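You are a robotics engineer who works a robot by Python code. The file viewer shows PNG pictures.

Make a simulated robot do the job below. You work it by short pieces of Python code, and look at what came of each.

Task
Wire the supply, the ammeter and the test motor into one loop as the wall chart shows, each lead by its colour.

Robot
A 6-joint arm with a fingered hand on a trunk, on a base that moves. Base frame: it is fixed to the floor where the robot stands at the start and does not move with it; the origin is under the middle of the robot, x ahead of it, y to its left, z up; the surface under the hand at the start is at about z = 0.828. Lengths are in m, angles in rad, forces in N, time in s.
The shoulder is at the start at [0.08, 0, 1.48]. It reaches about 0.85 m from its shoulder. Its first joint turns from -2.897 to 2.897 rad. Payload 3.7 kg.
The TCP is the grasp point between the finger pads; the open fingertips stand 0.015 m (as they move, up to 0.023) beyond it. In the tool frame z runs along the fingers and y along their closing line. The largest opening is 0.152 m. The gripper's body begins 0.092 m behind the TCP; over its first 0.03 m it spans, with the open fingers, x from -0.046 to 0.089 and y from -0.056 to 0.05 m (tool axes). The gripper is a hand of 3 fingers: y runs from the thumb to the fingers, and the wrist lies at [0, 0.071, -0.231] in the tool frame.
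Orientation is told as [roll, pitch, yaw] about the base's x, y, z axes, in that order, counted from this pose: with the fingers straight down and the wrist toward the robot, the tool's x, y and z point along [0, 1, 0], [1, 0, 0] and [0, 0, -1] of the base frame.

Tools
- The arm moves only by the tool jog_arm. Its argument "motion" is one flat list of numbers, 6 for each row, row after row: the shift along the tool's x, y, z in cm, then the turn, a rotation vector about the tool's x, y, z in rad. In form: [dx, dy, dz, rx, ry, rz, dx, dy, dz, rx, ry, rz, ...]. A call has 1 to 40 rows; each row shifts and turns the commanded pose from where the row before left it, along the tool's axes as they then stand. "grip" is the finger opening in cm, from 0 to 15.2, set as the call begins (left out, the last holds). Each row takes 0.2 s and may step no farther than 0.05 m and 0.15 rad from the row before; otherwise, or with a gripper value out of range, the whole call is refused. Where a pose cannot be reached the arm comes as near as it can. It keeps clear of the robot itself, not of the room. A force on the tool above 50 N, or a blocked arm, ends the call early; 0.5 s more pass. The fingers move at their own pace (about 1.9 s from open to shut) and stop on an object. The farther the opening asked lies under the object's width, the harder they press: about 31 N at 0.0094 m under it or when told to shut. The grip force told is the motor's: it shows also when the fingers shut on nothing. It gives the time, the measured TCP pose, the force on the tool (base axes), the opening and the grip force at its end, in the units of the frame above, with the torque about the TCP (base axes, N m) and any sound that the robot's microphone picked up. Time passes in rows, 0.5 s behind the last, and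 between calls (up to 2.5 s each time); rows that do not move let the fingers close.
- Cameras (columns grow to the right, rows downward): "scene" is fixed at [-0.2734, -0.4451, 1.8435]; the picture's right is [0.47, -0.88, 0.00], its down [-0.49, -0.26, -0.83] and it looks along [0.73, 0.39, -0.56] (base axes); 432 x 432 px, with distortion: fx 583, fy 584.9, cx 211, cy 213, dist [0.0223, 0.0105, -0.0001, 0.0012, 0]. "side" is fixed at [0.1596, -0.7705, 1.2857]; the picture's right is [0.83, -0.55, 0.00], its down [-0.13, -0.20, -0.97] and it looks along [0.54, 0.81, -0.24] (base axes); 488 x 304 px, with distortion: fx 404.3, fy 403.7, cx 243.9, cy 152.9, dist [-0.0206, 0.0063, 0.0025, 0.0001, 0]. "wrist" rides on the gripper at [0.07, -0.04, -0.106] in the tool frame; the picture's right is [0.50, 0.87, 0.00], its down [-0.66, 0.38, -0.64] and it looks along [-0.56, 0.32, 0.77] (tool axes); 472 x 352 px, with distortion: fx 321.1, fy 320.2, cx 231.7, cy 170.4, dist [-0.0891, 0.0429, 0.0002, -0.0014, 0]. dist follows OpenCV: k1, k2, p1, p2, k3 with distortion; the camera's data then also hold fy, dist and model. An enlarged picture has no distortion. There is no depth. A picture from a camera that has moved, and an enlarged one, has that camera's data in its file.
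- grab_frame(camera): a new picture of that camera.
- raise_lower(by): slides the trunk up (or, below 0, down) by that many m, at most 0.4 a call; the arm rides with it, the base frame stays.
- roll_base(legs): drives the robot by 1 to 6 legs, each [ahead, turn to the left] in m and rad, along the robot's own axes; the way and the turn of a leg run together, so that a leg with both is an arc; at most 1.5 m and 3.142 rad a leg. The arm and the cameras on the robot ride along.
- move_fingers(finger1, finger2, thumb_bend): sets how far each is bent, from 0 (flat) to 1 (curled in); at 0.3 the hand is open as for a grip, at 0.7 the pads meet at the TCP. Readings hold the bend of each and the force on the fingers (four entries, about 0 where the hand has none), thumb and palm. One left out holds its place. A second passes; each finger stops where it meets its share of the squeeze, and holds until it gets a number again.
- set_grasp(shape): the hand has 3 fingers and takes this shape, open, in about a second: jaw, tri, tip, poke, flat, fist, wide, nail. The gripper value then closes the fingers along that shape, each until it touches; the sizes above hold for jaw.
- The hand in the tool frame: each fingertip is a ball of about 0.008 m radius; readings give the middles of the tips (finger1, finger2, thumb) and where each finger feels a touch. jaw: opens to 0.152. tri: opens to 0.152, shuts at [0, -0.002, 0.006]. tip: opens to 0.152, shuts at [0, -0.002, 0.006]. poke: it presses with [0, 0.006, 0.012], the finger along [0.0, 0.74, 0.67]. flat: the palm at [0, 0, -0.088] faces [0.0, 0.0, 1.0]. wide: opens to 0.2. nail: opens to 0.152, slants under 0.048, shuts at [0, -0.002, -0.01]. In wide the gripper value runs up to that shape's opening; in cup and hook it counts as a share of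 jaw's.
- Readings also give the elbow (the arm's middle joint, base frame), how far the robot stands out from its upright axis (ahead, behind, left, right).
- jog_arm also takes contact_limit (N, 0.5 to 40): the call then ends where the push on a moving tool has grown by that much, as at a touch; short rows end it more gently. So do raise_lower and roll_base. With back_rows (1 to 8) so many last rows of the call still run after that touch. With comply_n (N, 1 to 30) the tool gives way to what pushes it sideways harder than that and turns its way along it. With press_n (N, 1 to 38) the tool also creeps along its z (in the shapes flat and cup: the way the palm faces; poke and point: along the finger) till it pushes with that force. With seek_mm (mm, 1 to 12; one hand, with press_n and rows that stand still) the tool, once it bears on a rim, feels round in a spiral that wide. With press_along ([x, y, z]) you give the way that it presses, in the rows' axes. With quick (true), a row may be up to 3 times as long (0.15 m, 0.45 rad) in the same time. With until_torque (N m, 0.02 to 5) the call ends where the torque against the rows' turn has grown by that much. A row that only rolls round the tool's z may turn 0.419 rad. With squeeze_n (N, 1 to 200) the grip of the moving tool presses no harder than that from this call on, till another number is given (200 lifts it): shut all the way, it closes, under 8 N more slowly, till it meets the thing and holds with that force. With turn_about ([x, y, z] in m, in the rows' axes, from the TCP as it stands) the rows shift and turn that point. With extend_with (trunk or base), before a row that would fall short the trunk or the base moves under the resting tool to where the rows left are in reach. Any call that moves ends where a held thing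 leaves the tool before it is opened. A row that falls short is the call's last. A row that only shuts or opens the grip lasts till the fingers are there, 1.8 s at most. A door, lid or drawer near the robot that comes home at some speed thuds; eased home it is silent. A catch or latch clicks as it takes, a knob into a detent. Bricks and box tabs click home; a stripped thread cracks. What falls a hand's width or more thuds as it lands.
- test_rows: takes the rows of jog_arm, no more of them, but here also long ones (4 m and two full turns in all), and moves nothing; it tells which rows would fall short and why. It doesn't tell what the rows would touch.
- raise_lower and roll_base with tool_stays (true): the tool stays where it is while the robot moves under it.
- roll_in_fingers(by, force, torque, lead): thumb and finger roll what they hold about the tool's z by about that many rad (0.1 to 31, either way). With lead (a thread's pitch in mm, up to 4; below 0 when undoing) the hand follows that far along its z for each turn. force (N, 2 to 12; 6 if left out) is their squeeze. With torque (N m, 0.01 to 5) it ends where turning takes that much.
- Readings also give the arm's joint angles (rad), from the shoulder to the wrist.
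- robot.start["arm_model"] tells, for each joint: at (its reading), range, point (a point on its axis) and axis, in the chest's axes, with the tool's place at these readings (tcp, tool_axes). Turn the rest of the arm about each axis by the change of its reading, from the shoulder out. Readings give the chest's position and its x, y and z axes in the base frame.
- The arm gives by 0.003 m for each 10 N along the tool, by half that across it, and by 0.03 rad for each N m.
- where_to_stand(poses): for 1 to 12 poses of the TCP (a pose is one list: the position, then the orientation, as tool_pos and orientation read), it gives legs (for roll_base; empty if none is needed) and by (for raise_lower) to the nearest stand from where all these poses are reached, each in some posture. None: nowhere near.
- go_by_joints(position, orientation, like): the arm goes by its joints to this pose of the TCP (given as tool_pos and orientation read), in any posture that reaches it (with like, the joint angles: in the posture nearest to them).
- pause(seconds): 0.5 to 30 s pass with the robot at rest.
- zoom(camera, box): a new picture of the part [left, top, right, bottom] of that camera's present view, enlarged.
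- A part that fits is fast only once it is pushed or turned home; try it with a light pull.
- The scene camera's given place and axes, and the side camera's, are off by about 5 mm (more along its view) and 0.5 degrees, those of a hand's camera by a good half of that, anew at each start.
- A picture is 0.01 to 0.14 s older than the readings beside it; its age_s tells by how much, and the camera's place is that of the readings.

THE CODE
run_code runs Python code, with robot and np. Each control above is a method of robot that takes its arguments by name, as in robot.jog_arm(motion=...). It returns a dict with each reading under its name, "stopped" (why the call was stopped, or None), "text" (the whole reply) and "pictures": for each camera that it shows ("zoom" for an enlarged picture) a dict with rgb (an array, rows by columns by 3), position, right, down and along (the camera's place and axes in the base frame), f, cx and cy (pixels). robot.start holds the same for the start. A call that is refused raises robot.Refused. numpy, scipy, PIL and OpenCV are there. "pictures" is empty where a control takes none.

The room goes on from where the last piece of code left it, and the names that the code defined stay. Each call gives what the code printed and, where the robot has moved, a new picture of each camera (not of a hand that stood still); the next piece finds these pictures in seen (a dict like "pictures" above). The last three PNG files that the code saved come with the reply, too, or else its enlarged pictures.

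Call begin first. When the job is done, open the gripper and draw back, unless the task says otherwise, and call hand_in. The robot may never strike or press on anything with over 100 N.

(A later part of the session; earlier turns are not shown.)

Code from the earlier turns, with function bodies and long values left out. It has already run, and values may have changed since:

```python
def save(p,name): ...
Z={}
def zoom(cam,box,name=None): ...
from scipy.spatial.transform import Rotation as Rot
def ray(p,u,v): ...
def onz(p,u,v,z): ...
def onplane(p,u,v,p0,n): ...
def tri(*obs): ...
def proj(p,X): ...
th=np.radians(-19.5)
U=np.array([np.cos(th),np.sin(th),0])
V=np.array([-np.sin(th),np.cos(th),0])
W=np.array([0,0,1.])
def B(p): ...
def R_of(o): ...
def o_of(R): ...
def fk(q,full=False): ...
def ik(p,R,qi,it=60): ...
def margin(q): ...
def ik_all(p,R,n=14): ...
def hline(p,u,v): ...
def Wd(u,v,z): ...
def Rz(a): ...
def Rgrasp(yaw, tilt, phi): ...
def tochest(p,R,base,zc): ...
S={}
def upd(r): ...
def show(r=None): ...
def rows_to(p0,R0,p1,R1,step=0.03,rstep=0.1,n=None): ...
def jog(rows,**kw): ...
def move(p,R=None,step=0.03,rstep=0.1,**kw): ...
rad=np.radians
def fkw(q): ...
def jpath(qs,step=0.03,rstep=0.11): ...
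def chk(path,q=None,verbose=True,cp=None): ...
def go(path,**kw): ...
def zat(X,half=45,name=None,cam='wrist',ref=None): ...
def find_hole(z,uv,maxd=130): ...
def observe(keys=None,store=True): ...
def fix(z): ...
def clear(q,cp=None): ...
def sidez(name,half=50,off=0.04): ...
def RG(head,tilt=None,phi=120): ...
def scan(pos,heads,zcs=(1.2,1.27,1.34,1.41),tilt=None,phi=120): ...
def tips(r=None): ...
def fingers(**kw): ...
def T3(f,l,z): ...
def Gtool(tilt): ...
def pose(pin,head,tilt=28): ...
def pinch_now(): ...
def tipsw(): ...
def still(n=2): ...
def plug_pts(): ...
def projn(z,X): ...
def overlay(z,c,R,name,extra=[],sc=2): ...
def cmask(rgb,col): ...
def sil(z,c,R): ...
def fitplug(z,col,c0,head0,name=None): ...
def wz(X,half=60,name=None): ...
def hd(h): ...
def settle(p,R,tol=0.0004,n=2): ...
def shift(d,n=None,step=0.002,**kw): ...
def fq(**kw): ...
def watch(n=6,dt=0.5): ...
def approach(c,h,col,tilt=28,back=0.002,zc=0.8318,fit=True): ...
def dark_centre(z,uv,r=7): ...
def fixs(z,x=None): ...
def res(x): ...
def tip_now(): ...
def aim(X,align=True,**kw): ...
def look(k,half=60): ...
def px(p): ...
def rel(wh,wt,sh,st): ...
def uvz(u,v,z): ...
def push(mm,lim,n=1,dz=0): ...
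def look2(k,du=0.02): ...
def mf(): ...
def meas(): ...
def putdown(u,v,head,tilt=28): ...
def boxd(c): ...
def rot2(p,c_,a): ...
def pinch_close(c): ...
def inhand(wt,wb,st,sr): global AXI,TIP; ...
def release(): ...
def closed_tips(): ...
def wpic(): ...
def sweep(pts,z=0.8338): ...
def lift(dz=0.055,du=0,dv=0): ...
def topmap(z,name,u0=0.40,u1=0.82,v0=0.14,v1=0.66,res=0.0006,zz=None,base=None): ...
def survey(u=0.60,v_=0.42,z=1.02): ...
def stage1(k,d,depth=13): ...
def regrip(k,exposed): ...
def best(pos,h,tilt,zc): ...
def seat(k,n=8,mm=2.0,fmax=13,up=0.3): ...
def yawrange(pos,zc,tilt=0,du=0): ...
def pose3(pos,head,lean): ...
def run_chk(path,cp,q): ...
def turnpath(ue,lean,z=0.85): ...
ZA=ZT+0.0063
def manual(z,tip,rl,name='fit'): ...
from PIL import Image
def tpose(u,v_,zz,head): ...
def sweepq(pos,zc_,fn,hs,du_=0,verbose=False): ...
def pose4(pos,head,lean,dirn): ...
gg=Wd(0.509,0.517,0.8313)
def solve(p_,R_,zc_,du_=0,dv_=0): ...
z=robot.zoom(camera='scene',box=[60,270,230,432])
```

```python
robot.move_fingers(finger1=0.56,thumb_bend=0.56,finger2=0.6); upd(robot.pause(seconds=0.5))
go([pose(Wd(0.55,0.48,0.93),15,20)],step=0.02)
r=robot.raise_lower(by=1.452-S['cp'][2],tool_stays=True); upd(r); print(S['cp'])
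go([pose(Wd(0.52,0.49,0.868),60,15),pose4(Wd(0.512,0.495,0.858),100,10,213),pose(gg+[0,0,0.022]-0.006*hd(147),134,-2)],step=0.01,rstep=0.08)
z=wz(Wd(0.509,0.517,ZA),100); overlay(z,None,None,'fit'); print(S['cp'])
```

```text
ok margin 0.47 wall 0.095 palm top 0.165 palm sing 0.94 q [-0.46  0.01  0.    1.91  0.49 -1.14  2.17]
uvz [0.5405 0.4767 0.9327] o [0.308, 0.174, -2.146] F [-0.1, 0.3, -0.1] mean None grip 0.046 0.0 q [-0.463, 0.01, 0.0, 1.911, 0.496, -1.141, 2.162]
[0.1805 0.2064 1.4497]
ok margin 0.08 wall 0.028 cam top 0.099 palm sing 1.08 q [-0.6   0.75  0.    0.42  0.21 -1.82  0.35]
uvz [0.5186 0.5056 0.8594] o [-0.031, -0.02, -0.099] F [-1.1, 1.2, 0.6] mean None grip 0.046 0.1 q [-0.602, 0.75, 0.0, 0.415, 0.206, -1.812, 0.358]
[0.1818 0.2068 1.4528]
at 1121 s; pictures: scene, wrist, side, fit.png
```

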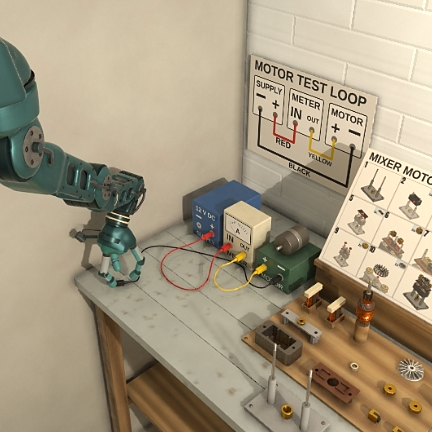

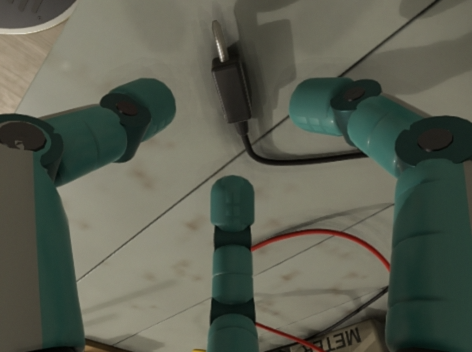

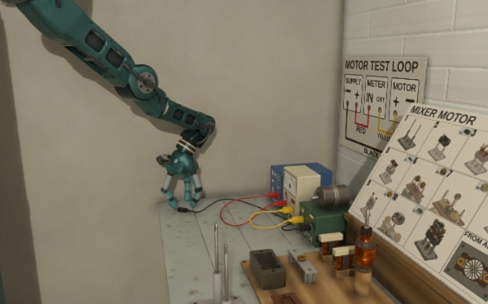

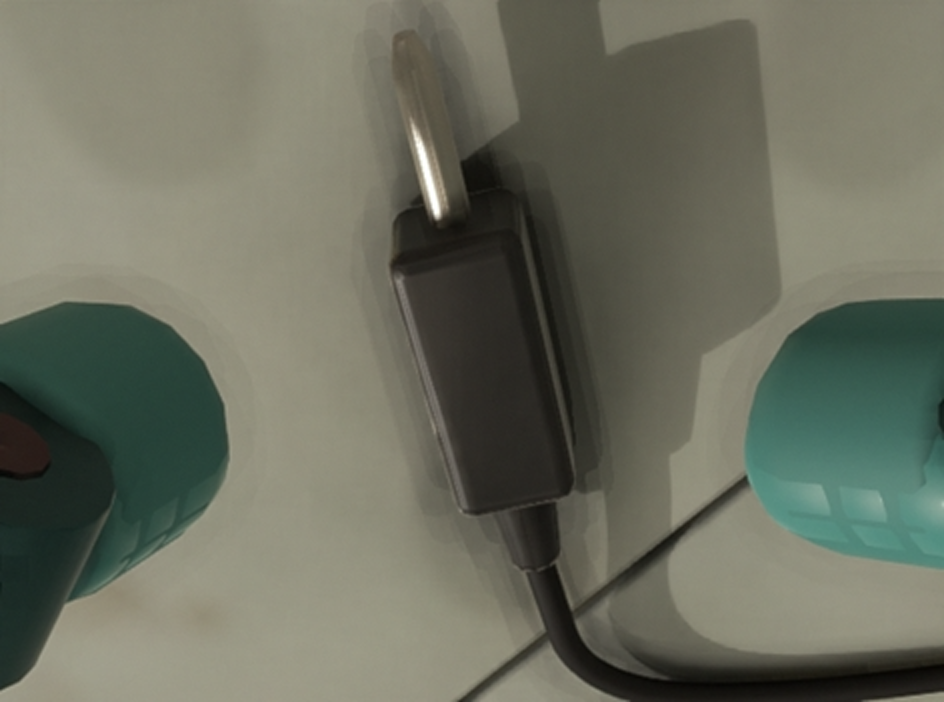

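```python
c,h=manual(z,(404,38),(538,560))
robot.move_fingers(finger1=0.605,thumb_bend=0.605,finger2=0.845); upd(robot.pause(seconds=0.5))
r=robot.raise_lower(by=-0.008,tool_stays=True); upd(r)
g=c-0.003*hd(h); g[2]=0.8312
HH=136
go([pose(g+[0,0,0.018],HH,-2)],step=0.003,rstep=0.03)
r=move(*pose(g+[0,0,0.018],HH,-2),step=0.002); print(B(pinch_now()),B(g),S['cp'])
r=robot.raise_lower(by=-0.014,contact_limit=3); upd(r); print(r['stopped'],B(pinch_now()),S['cp'],S['q'])
print(chk([pose(g,HH,-2)]))
a=zat(c,100); Image.fromarray(a['rgb']).save('a.png')
```

```text
[0.5116 0.5163 0.8283] head 147.5 len 0.0568
ok margin 0.17 wall 0.028 wrist top 0.095 palm sing 1.84 q [-0.61  0.75  0.    0.44  0.19 -1.84  0.33]
uvz [0.5215 0.5106 0.8551] o [-0.028, -0.016, -0.059] F [0.5, 0.7, 0.1] mean None grip 0.0321 0.0 q [-0.604, 0.77, 0.0, 0.396, 0.19, -1.822, 0.321]
[0.5133 0.5129 0.8511] [0.5141 0.5147 0.8312] [0.1807 0.2064 1.4446]
None [0.5131 0.5135 0.8355] [0.182  0.2058 1.4306] [-0.604  0.747  0.     0.44   0.192 -1.845  0.326]
ok margin 0.23 wall 0.028 wrist top 0.077 palm sing 1.77 q [-0.61  0.79  0.    0.33  0.19 -1.77  0.32]
(np.True_, array([-0.6071,  0.7888,  0.    ,  0.3298,  0.1874, -1.7747,  0.3171]))
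at 1126 s; pictures: scene, wrist, side, fit.png, a.png
```

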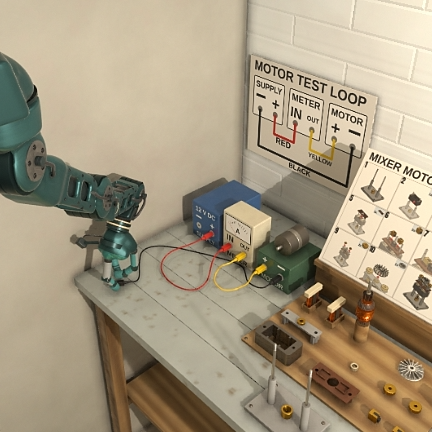

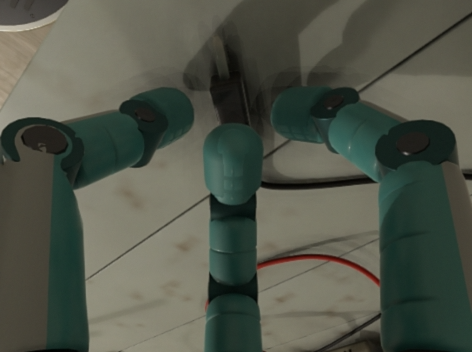

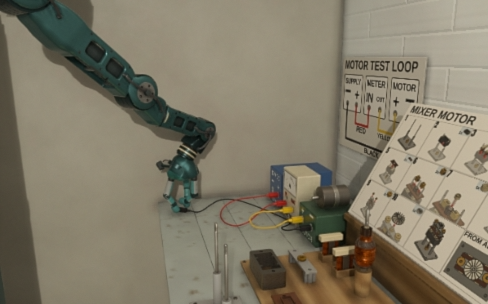

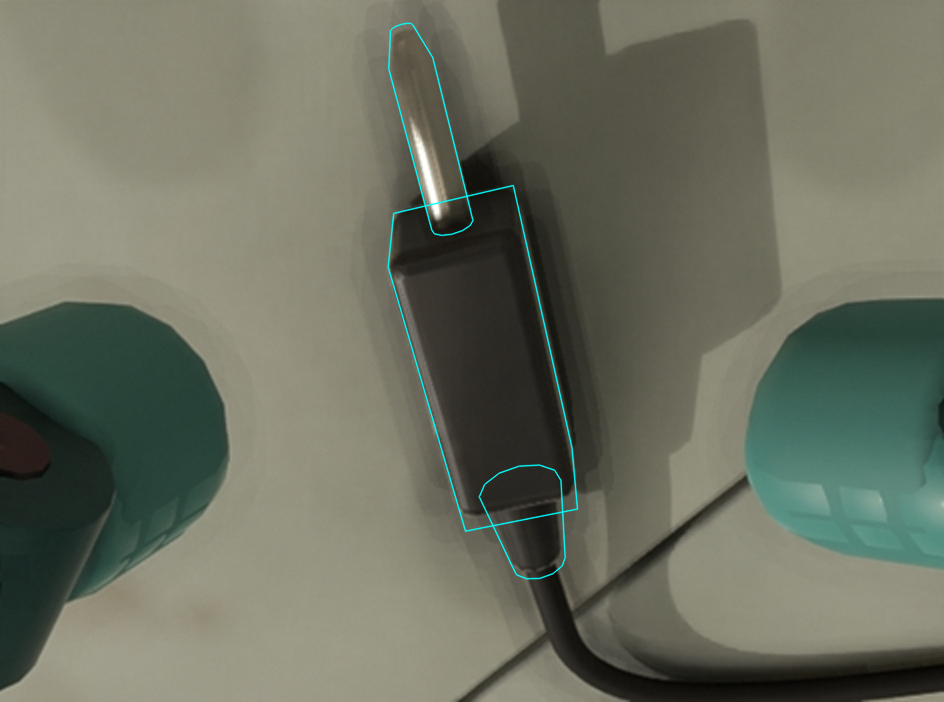

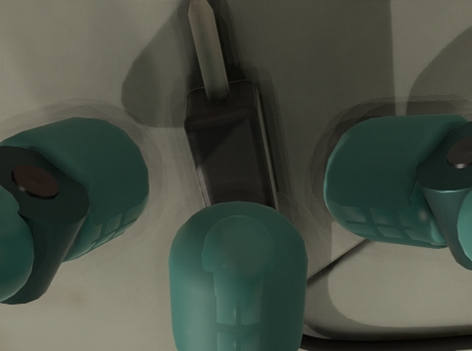

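```python
r=robot.raise_lower(by=-0.0045,contact_limit=2.5); upd(r); print(r['stopped'],B(pinch_now())); mf()
ims=[]
fingers(finger1=0.635,thumb_bend=0.645); fingers(thumb_bend=0.675); ims.append(zat(c,100)['rgb'])
fingers(finger1=0.67); ims.append(zat(c,100)['rgb']); fingers(finger1=0.71); watch(1); ims.append(zat(c,100)['rgb'])
r=robot.raise_lower(by=0.008); upd(r); watch(2); ims.append(zat(c,100)['rgb'])
Image.fromarray(np.vstack([np.hstack(ims[:2]),np.hstack(ims[2:])])).save('seq.png'); print(tipsw(),S['cp'])
b=zat(pinch_now(),25,cam='side'); Image.fromarray(b['rgb']).save('b.png')
```

```text
None [0.5133 0.5141 0.8313]
pinch [0.5133 0.5141 0.8312] F [-0.   0.   0.2] ff [0.1, 0.0, 0.0, 0.1, 0.1, 0.0] [[12.5, 23.8, 6.5], [13.1, -22.9, 5.7]]
{'finger1': 0.635, 'thumb_bend': 0.645} bend [0.63, 0.84, 0.64] tips(f,l,z) [[10.2, 18.5, 6.0], [14.9, -0.5, -16.2], [9.8, -17.6, 6.6]] ff [0.0, 0.0, 0.0, 0.0, 0.1, 0.0] gf 0.1
{'thumb_bend': 0.675} bend [0.63, 0.84, 0.67] tips(f,l,z) [[10.2, 18.5, 6.0], [14.9, -0.5, -16.2], [7.4, -11.8, 5.8]] ff [0.0, 0.0, 0.0, 0.0, 0.1, 0.1] gf 0.1
{'finger1': 0.67} bend [0.67, 0.84, 0.66] tips(f,l,z) [[7.1, 12.2, 7.1], [14.9, -0.5, -16.2], [7.2, -13.1, 6.3]] ff [6.7, 0.0, 0.0, 0.0, 6.8, 0.0] gf 6.8
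{'finger1': 0.71} bend [0.68, 0.84, 0.66] tips(f,l,z) [[6.3, 10.5, 8.0], [14.9, -0.5, -16.2], [8.0, -14.7, 7.2]] ff [6.5, 0.0, 0.0, 0.0, 6.0, 0.0] gf 6.4
1132.1 [0.67, 0.84, 0.67] [[6.3, 10.5, 8.0], [14.9, -0.5, -16.2], [8.1, -14.5, 7.1]] [10.9, 0.1, 0.0, 0.0, 11.0, 0.1] 11.2 [0.34, 0.33, 1.46]
1133.3 [0.66, 0.84, 0.67] [[7.1, 11.7, 8.8], [14.9, -0.5, -16.2], [6.4, -11.4, 5.6]] [10.4, 0.1, 0.0, 0.0, 10.2, 0.1] 10.8 [-0.03, 0.12, -0.11]
1133.8 [0.66, 0.84, 0.67] [[7.1, 11.7, 8.8], [14.9, -0.5, -16.2], [6.6, -11.7, 6.3]] [10.3, 0.0, 0.0, 0.0, 10.3, 0.0] 10.7 [0.29, -0.25, -0.49]
[[0.5229 0.5219 0.8369]
 [0.5083 0.519  0.8616]
 [0.507  0.5048 0.8394]] [0.1806 0.2059 1.4334]
at 1134 s; pictures: scene, wrist, side, seq.png, b.png
```

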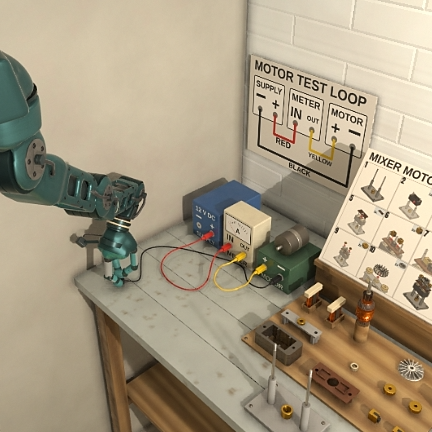

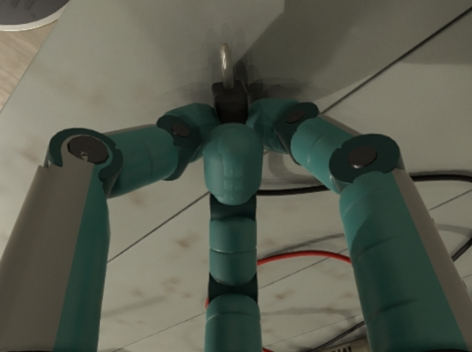

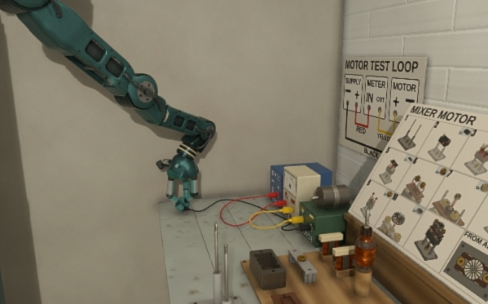

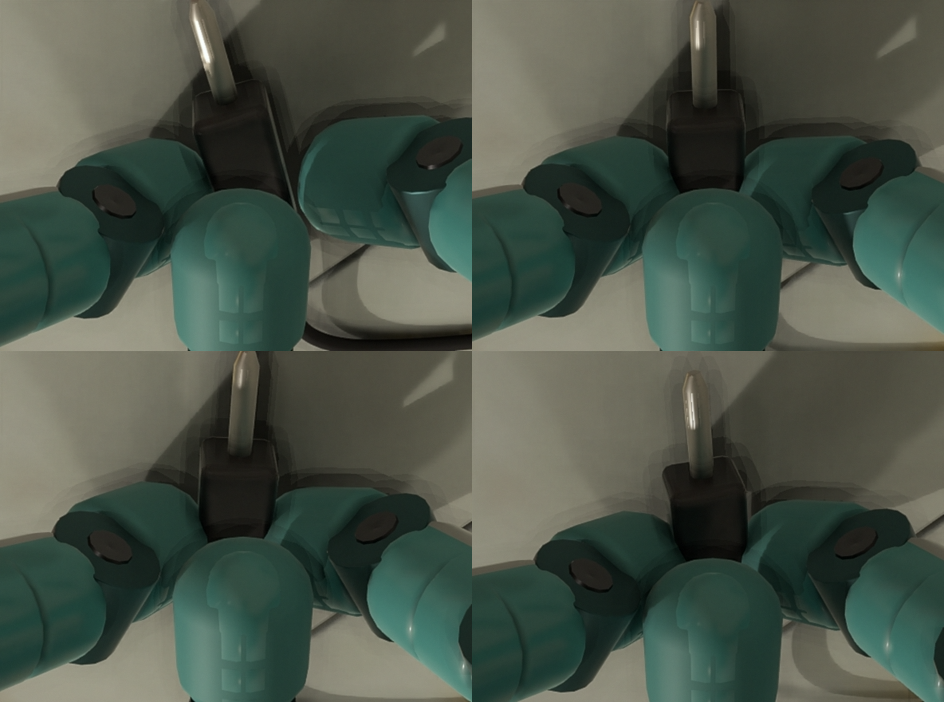

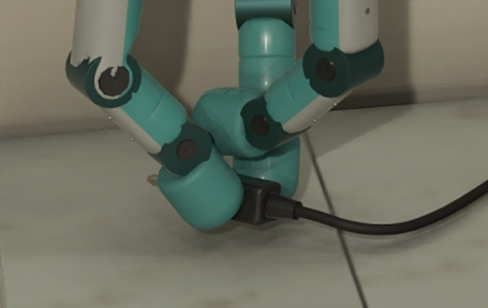

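```python
P0=Wd(0.51,0.505,0.8385)
go([pose(P0,110,-2),pose(P0,80,-2)],step=0.003,rstep=0.05)
P1=P0.copy(); P1[2]=0.8315
print(chk([pose(P1,80,-2),pose(P1,80,28)]))
r=move(*pose(P1,80,-2),step=0.001,contact_limit=2); print(r['stopped']); mf()
fingers(finger1=0.662); watch(1); ims=[zat(pinch_now(),100)['rgb']]; sims=[zat(pinch_now(),25,cam='side')['rgb']]
r=move(*pose(P1,80,8),step=0.001,rstep=0.02,contact_limit=3); print(r['stopped']); mf()
ims.append(zat(pinch_now(),100)['rgb']); sims.append(zat(pinch_now(),25,cam='side')['rgb'])
Image.fromarray(np.hstack(ims)).save('seq.png'); Image.fromarray(np.hstack(sims)).save('b.png'); print(tipsw())
```

```text
ok margin 0.11 wall 0.014 cam top 0.085 palm sing 1.74 q [-0.49  0.44  0.    1.02  0.62 -1.74  1.22]
uvz [0.5096 0.4982 0.844 ] o [-0.029, -0.019, -1.036] F [-0.2, 0.3, 0.2] mean None grip 0.0093 10.2 q [-0.49, 0.442, 0.0, 1.018, 0.623, -1.738, 1.216]
ok margin 0.29 wall 0.015 cam top 0.059 palm sing 1.68 q [-0.25  0.28  0.    1.05  0.96 -1.68  0.72]
(np.True_, array([-0.2466,  0.2807,  0.    ,  1.0537,  0.9627, -1.6839,  0.718 ]))
STOPPED: stopped in row 7: the force on the tool changed by as much as was asked; the commanded pose now lies on the row's line, as far along as the tool got
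stopped in row 7: the force on the tool changed by as much as was asked; the commanded pose now lies on the row's line, as far along as the tool got
pinch [0.5104 0.5047 0.8343] F [-0.1  0.   0.5] ff [10.7, 0.0, 0.1, 0.0, 10.5, 0.0] [[7.8, 12.0, 8.9], [6.6, -11.7, 6.3]]
{'finger1': 0.662} bend [0.66, 0.84, 0.67] tips(f,l,z) [[7.0, 12.0, 7.6], [14.9, -0.5, -16.2], [8.2, -13.8, 7.2]] ff [4.5, 0.1, 0.0, 0.1, 4.3, 0.0] gf 4.6
1143.9 [0.66, 0.84, 0.67] [[8.2, 14.3, 6.1], [14.9, -0.5, -16.2], [6.7, -12.1, 5.8]] [4.9, 0.0, 0.1, 0.0, 5.0, 0.1] 4.5 [-0.15, 0.0, 0.19]
None
pinch [0.5092 0.5057 0.8301] F [0.5 0.6 1.8] ff [5.6, 0.0, 0.0, 0.1, 5.3, 0.0] [[8.6, 13.7, 5.9], [6.8, -11.4, 5.9]]
[[0.5228 0.5037 0.83  ]
 [0.5093 0.5093 0.8527]
 [0.4977 0.5063 0.8298]]
at 1147 s; pictures: scene, wrist, side, seq.png, b.png
```

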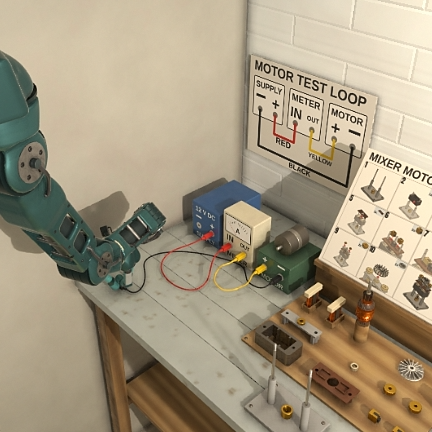

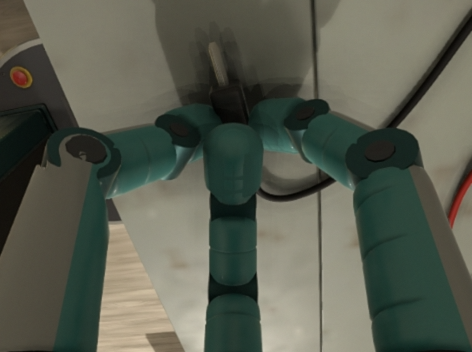

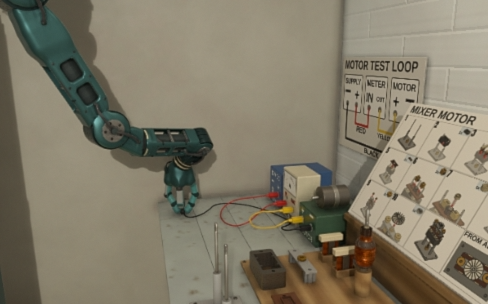

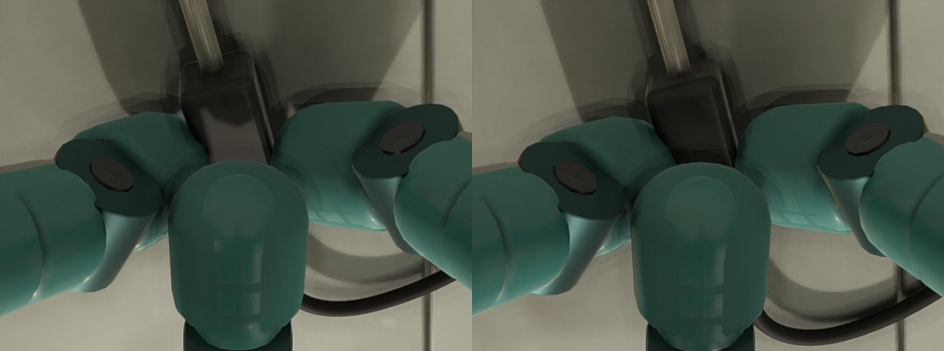

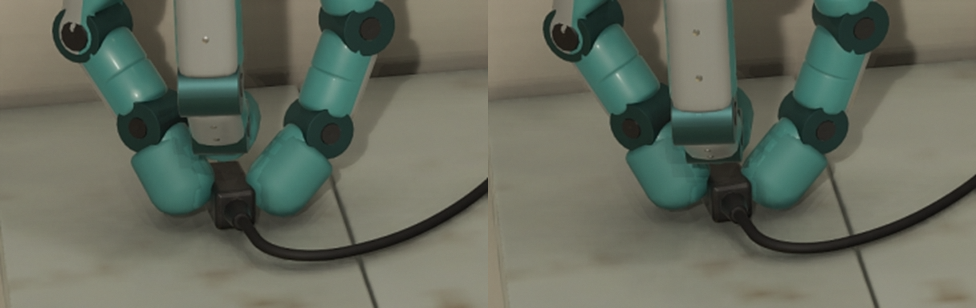

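```python
ims=[];sims=[]
for t_ in (18,29):
    r=move(*pose(P1,84,t_),step=0.001,rstep=0.02,contact_limit=3); print(r['stopped']); mf()
    ims.append(zat(pinch_now(),100)['rgb']); sims.append(zat(pinch_now(),25,cam='side')['rgb'])
Image.fromarray(np.hstack(ims)).save('seq.png'); Image.fromarray(np.hstack(sims)).save('b.png'); print(tipsw())
```

```text
None
pinch [0.5105 0.5044 0.8325] F [-0.1 -0.2  0.9] ff [5.3, 0.1, 0.1, 0.0, 5.4, 0.1] [[8.6, 13.7, 5.9], [6.8, -11.4, 5.9]]
None
pinch [0.5096 0.5052 0.8316] F [-0.1  0.3  1.8] ff [5.6, 0.0, 0.1, 0.0, 5.4, 0.0] [[8.6, 13.7, 5.9], [6.8, -11.4, 5.9]]
[[0.5233 0.504  0.8317]
 [0.5086 0.5004 0.8541]
 [0.4982 0.5051 0.8308]]
at 1154 s; pictures: scene, wrist, side, seq.png, b.png
```

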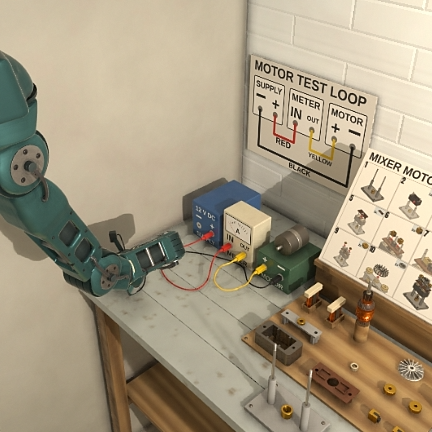

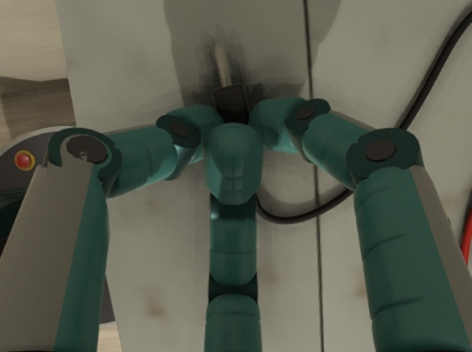

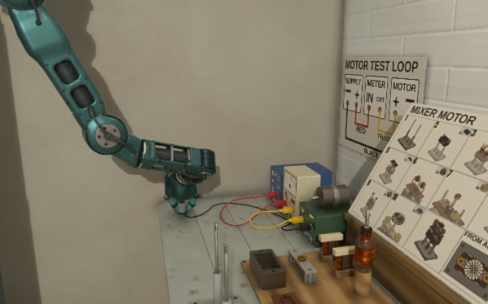

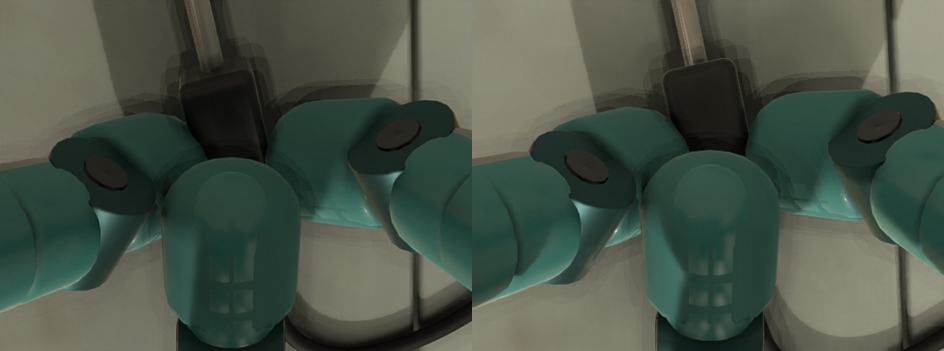

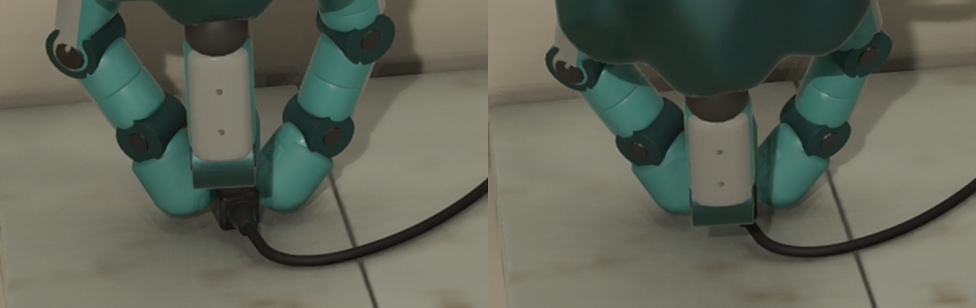

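```python
fingers(finger1=0.715); watch(2)
r=shift(uvz(0,0,9),step=0.001); watch(2); a=zat(pinch_now(),100); Image.fromarray(a['rgb']).save('a.png')
go([pose(Wd(0.51,0.45,0.846),78,28),pose(Wd(0.525,0.47,0.85),50,28)],step=0.005,rstep=0.04); watch(1)
b=zat(Wd(0.62,0.5,0.83),60,cam='side'); Image.fromarray(b['rgb']).save('b.png')
```

```text
{'finger1': 0.715} bend [0.65, 0.84, 0.66] tips(f,l,z) [[8.0, 14.1, 9.2], [14.9, -0.5, -16.2], [5.9, -10.9, 4.2]] ff [14.2, 0.0, 0.0, 0.1, 10.0, 0.1] gf 12.3
1155.3 [0.65, 0.84, 0.66] [[7.8, 14.1, 10.3], [14.9, -0.5, -16.2], [5.9, -10.9, 4.2]] [13.9, 0.0, 0.1, 0.0, 9.3, 0.0] 11.0 [-1.35, -0.77, 4.84]
1155.8 [0.65, 0.84, 0.66] [[7.8, 14.1, 10.3], [14.9, -0.5, -16.2], [5.9, -10.9, 4.2]] [13.9, 0.0, 0.0, 0.0, 9.3, 0.0] 12.0 [-1.4, -0.7, 4.95]
1158.5 [0.71, 0.84, 0.7] [[1.1, 1.7, 7.7], [14.9, -0.5, -16.2], [7.8, -14.2, 9.9]] [5.0, 0.0, 0.0, 0.0, 3.1, 0.0] 3.7 [-0.64, -1.12, 9.2]
1159.0 [0.72, 0.84, 0.64] [[0.3, 0.2, 7.9], [14.9, -0.5, -16.2], [10.0, -17.2, 5.9]] [5.8, 0.1, 0.0, 0.1, 0.0, 0.0] 3.0 [2.16, -0.96, 5.5]
ok margin 0.18 wall 0.113 cam top 0.070 palm sing 1.37 q [-0.2   0.02  0.    1.48  1.02 -1.37  1.11]
uvz [0.5192 0.4616 0.8501] o [0.427, 0.232, -1.506] F [-0.6, 0.2, -1.0] mean None grip 0.0 0.2 q [-0.204, 0.021, 0.0, 1.477, 1.016, -1.374, 1.11]
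1164.9 [0.71, 0.84, 0.67] [[-0.0, 0.7, 9.7], [13.9, 0.4, -17.4], [6.6, -12.5, 6.5]] [0.1, 0.0, 0.0, 0.0, 0.0, 0.0] 0.0 [-0.36, -0.35, 0.11]
at 1165 s; pictures: scene, wrist, side, a.png, b.png
```

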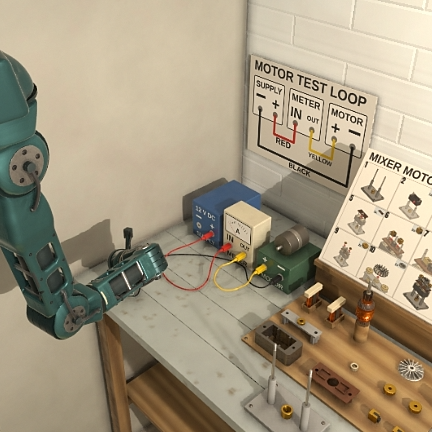

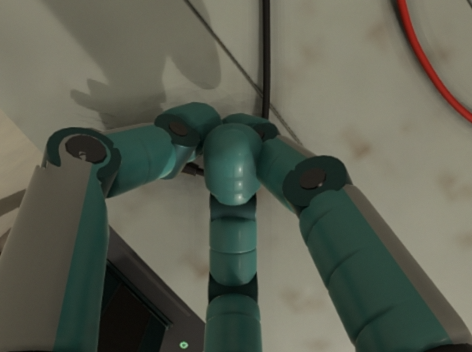

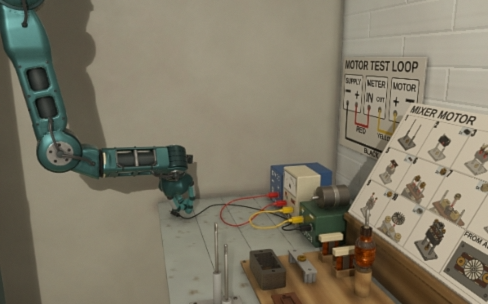

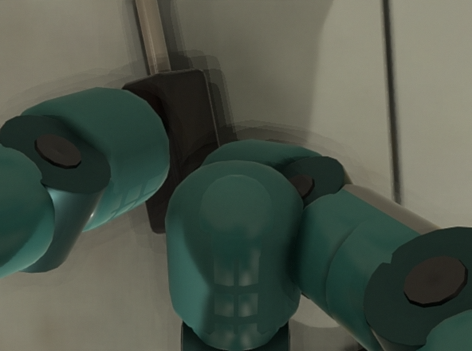

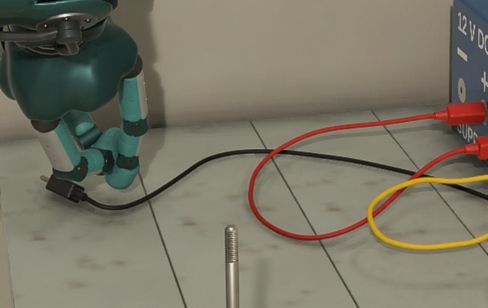

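```python
r=shift(uvz(0,0,30),step=0.005)
robot.move_fingers(finger1=0.56,thumb_bend=0.56); robot.move_fingers(finger2=0.6); upd(robot.pause(seconds=0.5))
go([pose(Wd(0.56,0.47,0.97),10,28)],step=0.015)
survey(0.58,0.46,1.01)
```

```text
ok margin 0.55 wall 0.106 palm top 0.116 palm sing 1.02 q [-0.49 -0.05  0.    2.01  0.4  -1.02  2.21]
uvz [0.5503 0.468  0.972 ] o [0.436, 0.241, -2.211] F [0.4, -0.4, 0.0] mean None grip 0.0454 0.0 q [-0.489, -0.052, 0.0, 2.018, 0.394, -1.014, 2.213]
ok margin 0.49 wall 0.104 palm top 0.207 palm sing 0.80 q [-0.59 -0.09  0.    2.08  0.06 -0.8   2.43]
uvz [0.5697 0.461  1.009 ] o [0.629, 0.328, -2.323] F [0.4, 0.1, -0.5] mean None grip 0.1521 0.0 q [-0.592, -0.093, 0.0, 2.082, 0.072, -0.81, 2.424]
at 1175 s; pictures: scene, wrist, side, map.png
```

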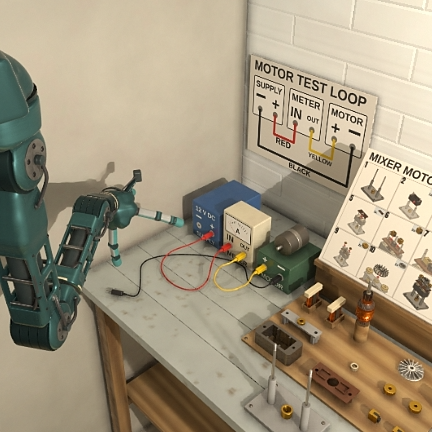

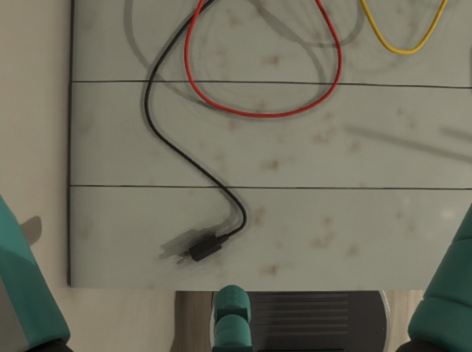

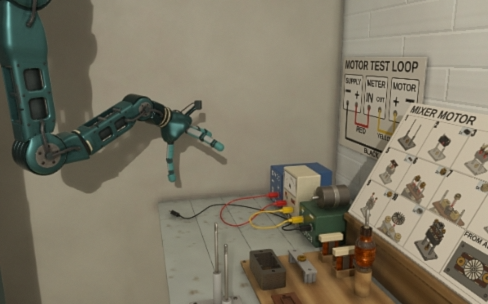

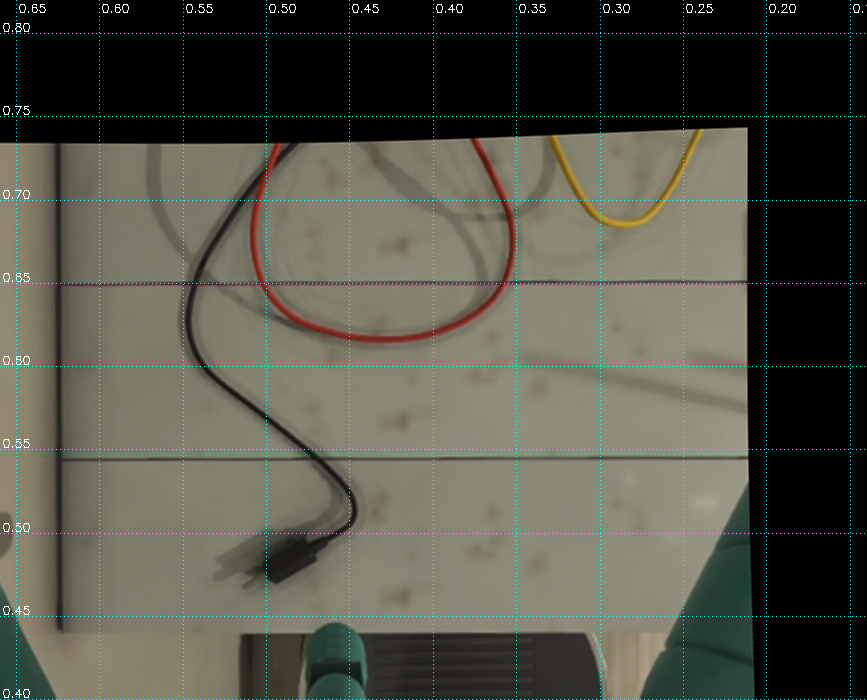

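```python
gg=Wd(0.484,0.487,0.8313)
b=zat(gg,22,cam='side'); Image.fromarray(b['rgb']).save('b.png')
a=zat(gg,22,cam='scene'); Image.fromarray(a['rgb']).save('a.png')
z=wz(Wd(0.484,0.487,ZA),45); overlay(z,None,None,'fit')
for hh in (95,100,105,110,118):
    print('head',hh,[(t_,max((solve(*pose(gg,hh,t_),zc_),zc_) for zc_ in (1.42,1.43,1.44,1.45,1.46,1.475))) for t_ in (10,15,20,24,28)])
```

```text
head 95 [(10, (0.28, 1.475)), (15, (0.28, 1.475)), (20, (0.29, 1.475)), (24, (0.29, 1.475)), (28, (0.3, 1.475))]
head 100 [(10, (0.27, 1.475)), (15, (0.27, 1.475)), (20, (0.27, 1.475)), (24, (0.29, 1.475)), (28, (0.33, 1.475))]
head 105 [(10, (0.25, 1.475)), (15, (0.26, 1.475)), (20, (0.28, 1.475)), (24, (0.2, 1.46)), (28, (0.24, 1.46))]
head 110 [(10, (0.25, 1.475)), (15, (0.28, 1.475)), (20, (0.19, 1.46)), (24, (0.24, 1.46)), (28, (0.2, 1.45))]
head 118 [(10, (0.3, 1.475)), (15, (0.19, 1.46)), (20, (0.16, 1.45)), (24, (0.13, 1.44)), (28, (0.11, 1.43))]
at 1175 s; pictures: b.png, a.png, fit.png
```

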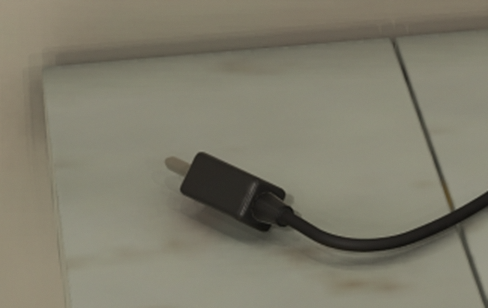

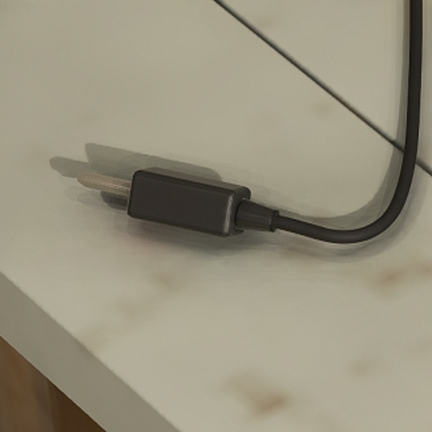

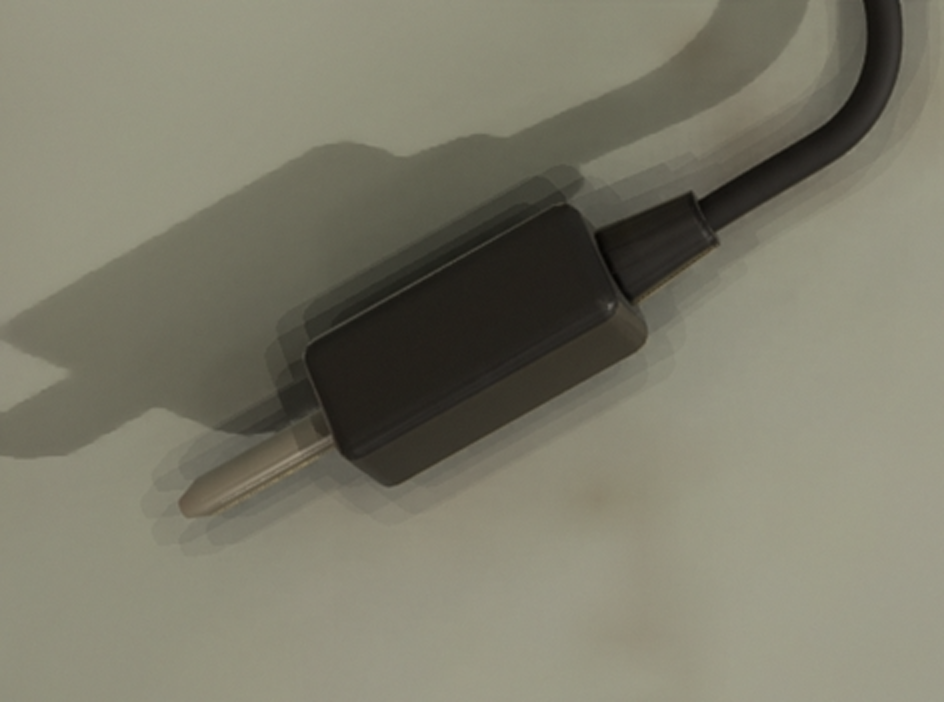

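```python
bs=fixs(b)
Tt,e1=tri((z,*px((187,505))),(bs,*px((167*2,161*2)))); Ts,e2=tri((z,*px((705,218))),(bs,*px((288*2,216*2))))
d=Tt-Ts; print(B(Tt),e1,B(Ts),e2,np.linalg.norm(d),'head',np.degrees(np.arctan2(d@V,d@U)),'pitch',np.degrees(np.arcsin(d[2]/np.linalg.norm(d))))
ax_=d/np.linalg.norm(d); c=(Tt+Ts)/2-0.0037*ax_; print(B(c))
def frame(ax_,roll):
    y_=np.cross(W,ax_); y_/=np.linalg.norm(y_); R=np.c_[ax_,y_,np.cross(ax_,y_)]
    return R@Rot.from_rotvec([rad(roll),0,0]).as_matrix()
overlay(z,c,frame(ax_,25),'fit'); overlay(bs,c,frame(ax_,25),'fit2')
```

```text
[0.4695 0.5132 0.8276] [0.0012 0.0012] [0.498  0.4638 0.8281] [0.0016 0.0016] 0.056996250710071646 head 120.05623507351795 pitch -0.45864557123123817
[0.4856 0.4853 0.8279]
at 1175 s; pictures: fit.png, fit2.png
```

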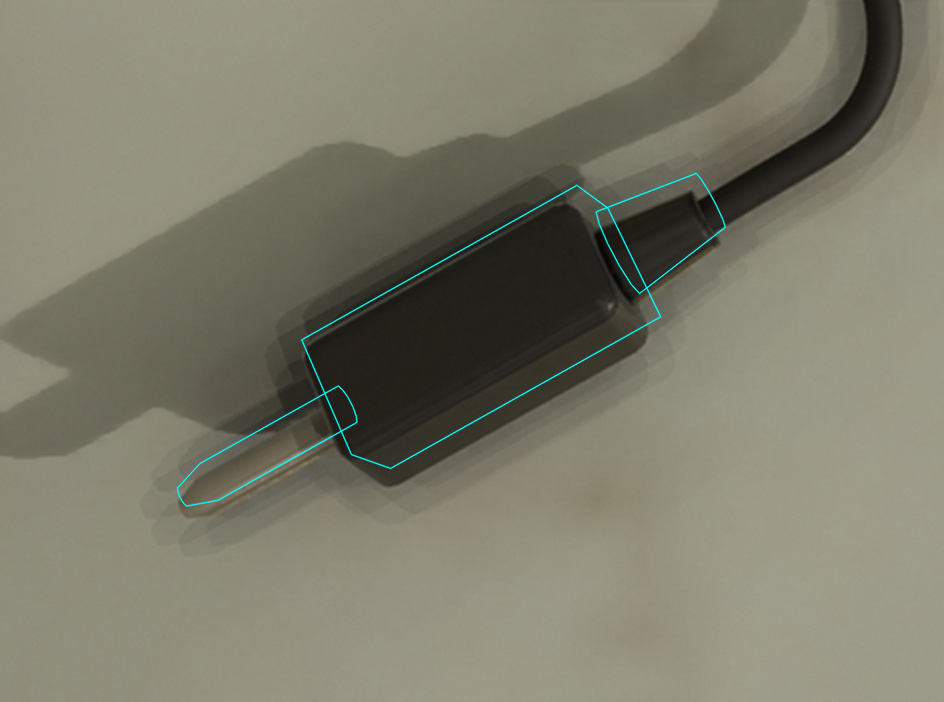

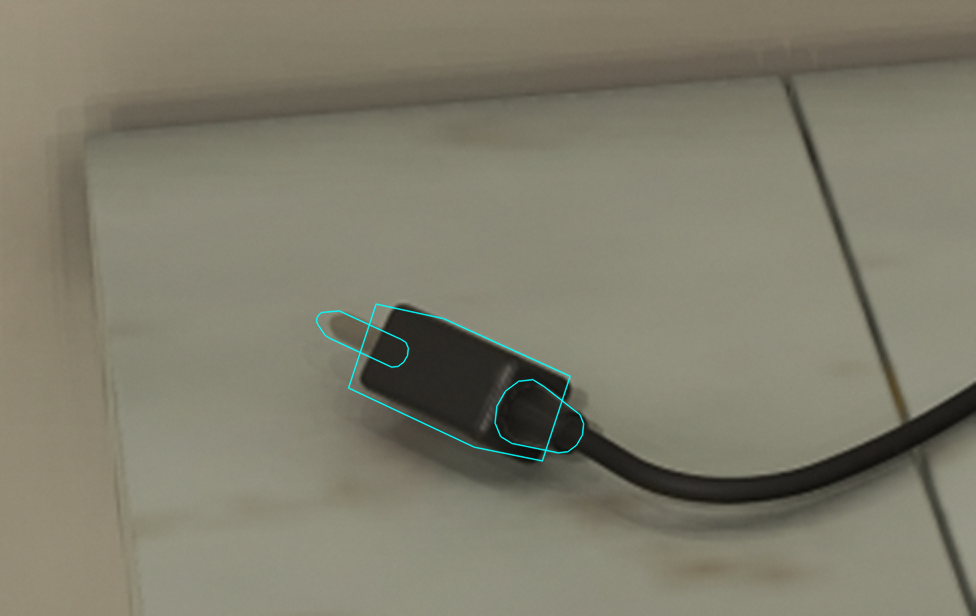

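```python
c=Wd(0.4848,0.4855,0.830); h=120
g=c-0.003*hd(h); g[2]=0.8312
for hh in (104,108,112):
    print(hh,[(zc_,[solve(*pose(g+[0,0,dz_],hh,27),zc_) for dz_ in (0.02,0.01,0,-0.004)]) for zc_ in (1.44,1.445,1.45,1.455)])
```

```text
104 [(1.44, [0.02, 0.06, 0.1, 0.12]), (1.445, [0.04, 0.08, 0.13, 0.15]), (1.45, [0.06, 0.1, 0.15, 0.18]), (1.455, [0.08, 0.13, 0.18, 0.21])]
108 [(1.44, [0.0, 0.05, 0.1, 0.12]), (1.445, [0.02, 0.07, 0.13, 0.16]), (1.45, [0.05, 0.1, 0.17, 0.2]), (1.455, [0.07, 0.13, 0.21, 0.26])]
112 [(1.44, [-1, 0.05, 0.11, 0.15]), (1.445, [0.02, 0.08, 0.16, 0.23]), (1.45, [0.05, 0.11, -1, -1]), (1.455, [0.08, 0.16, -1, -1])]
at 1175 s; pictures: none, as the robot has not moved
```

```python
robot.move_fingers(finger1=0.56,thumb_bend=0.56,finger2=0.6); upd(robot.pause(seconds=0.5))
go([pose(Wd(0.54,0.47,0.93),20,28)],step=0.02)
r=robot.raise_lower(by=1.462-S['cp'][2],tool_stays=True); upd(r); print(S['cp'])
HH=107
go([pose(Wd(0.50,0.47,0.87),65,28),pose(g+[0,0,0.024]-0.010*hd(HH),HH,27)],step=0.01,rstep=0.08)
z=wz(c,100); overlay(z,c,frame(hd(h),28),'fit'); print(S['cp'])
```

```text
ok margin 0.50 wall 0.107 palm top 0.157 palm sing 0.83 q [-0.42 -0.11  0.    1.92  0.65 -1.    1.88]
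uvz [0.5319 0.4669 0.9339] o [0.426, 0.233, -2.03] F [-0.2, 0.0, -0.5] mean None grip 0.046 0.1 q [-0.414, -0.103, 0.0, 1.922, 0.649, -1.019, 1.883]
[0.181  0.2046 1.4617]
ok margin 0.08 wall 0.113 cam top 0.084 palm sing 0.99 q [-0.23  0.48  0.    0.71  0.69 -1.93  0.3 ]
uvz [0.4911 0.4627 0.8569] o [0.419, 0.228, -0.512] F [-0.4, 0.5, 0.0] mean None grip 0.046 0.0 q [-0.229, 0.483, 0.0, 0.705, 0.686, -1.937, 0.284]
[0.1818 0.2056 1.4618]
at 1184 s; pictures: scene, wrist, side, fit.png
```

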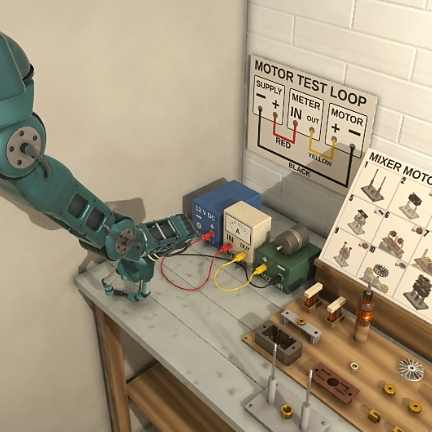

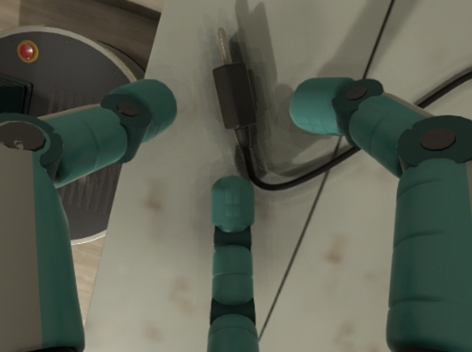

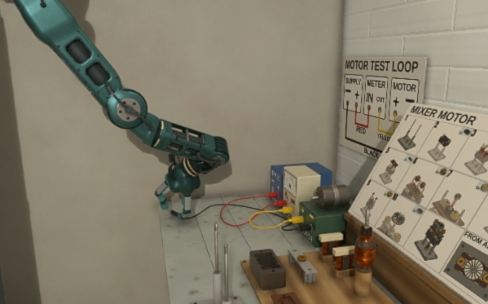

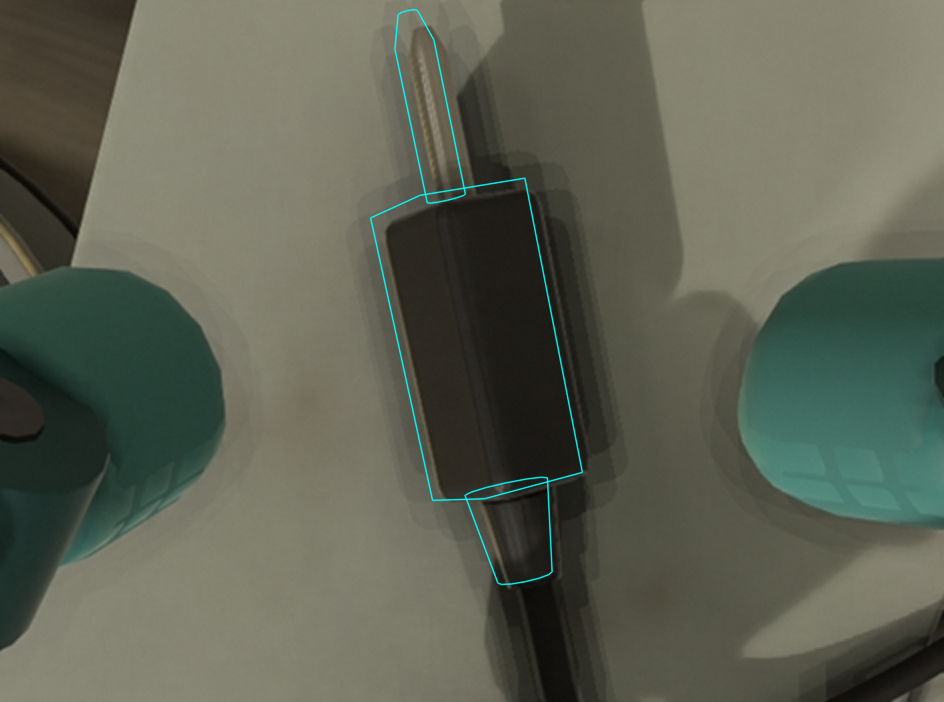

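```python
c=c-0.001*hd(h)-0.001*hd(h+90); g=c-0.002*hd(h); g[2]=0.8310
robot.move_fingers(finger1=0.605,thumb_bend=0.605,finger2=0.845); upd(robot.pause(seconds=0.5))
go([pose(g+[0,0,0.018],HH,27)],step=0.003,rstep=0.03)
r=robot.raise_lower(by=-0.013,contact_limit=3); upd(r); print(r['stopped'],B(pinch_now()),S['cp'])
print(chk([pose(g,HH,27)]))
r=move(*pose(g,HH,27),step=0.001,contact_limit=2.5); print(r['stopped'],B(pinch_now()),B(g)); mf()
ims=[]
fingers(finger1=0.63,thumb_bend=0.635); ims.append(zat(c,100)['rgb'])
fingers(thumb_bend=0.665); ims.append(zat(c,100)['rgb'])
fingers(finger1=0.655); ims.append(zat(c,100)['rgb'])
Image.fromarray(np.hstack(ims)).save('seq.png'); print(tipsw())
b=zat(pinch_now(),25,cam='side'); Image.fromarray(b['rgb']).save('b.png')
```

```text
ok margin 0.12 wall 0.103 cam top 0.077 palm sing 1.89 q [-0.25  0.5   0.    0.65  0.7  -1.89  0.29]
uvz [0.4911 0.4745 0.849 ] o [0.417, 0.229, -0.519] F [0.6, 0.0, -1.0] mean None grip 0.032 0.0 q [-0.255, 0.513, 0.0, 0.62, 0.696, -1.873, 0.274]
None [0.4876 0.4827 0.8352] [0.18   0.2053 1.45  ]
ok margin 0.18 wall 0.103 cam top 0.059 palm sing 1.83 q [-0.26  0.55  0.    0.53  0.69 -1.83  0.24]
(np.True_, array([-0.2552,  0.5464,  0.    ,  0.5312,  0.6862, -1.8313,  0.2379]))
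None [0.4873 0.4834 0.8316] [0.4872 0.4834 0.831 ]
pinch [0.4874 0.4832 0.8316] F [-0.1  0.3  0.2] ff [0.0, 0.0, 0.1, 0.0, 0.1, 0.0] [[14.6, 23.9, 6.3], [14.1, -23.4, 6.0]]
{'finger1': 0.63, 'thumb_bend': 0.635} bend [0.63, 0.84, 0.63] tips(f,l,z) [[11.5, 19.0, 6.7], [14.2, -0.4, -15.8], [10.7, -17.9, 6.1]] ff [0.1, 0.0, 0.0, 0.0, 0.0, 0.0] gf 0.2
{'thumb_bend': 0.665} bend [0.63, 0.84, 0.66] tips(f,l,z) [[11.5, 19.0, 6.7], [14.2, -0.4, -15.8], [8.5, -14.1, 6.6]] ff [0.0, 0.0, 0.0, 0.0, 0.2, 0.0] gf 0.5
{'finger1': 0.655} bend [0.64, 0.84, 0.66] tips(f,l,z) [[9.4, 15.3, 6.6], [14.2, -0.4, -15.8], [7.9, -12.4, 4.6]] ff [0.3, 0.0, 0.0, 0.0, 0.3, 0.1] gf 0.2
[[0.5015 0.4891 0.8314]
 [0.4883 0.4789 0.8535]
 [0.4757 0.4788 0.8325]]
at 1195 s; pictures: scene, wrist, side, seq.png, b.png
```

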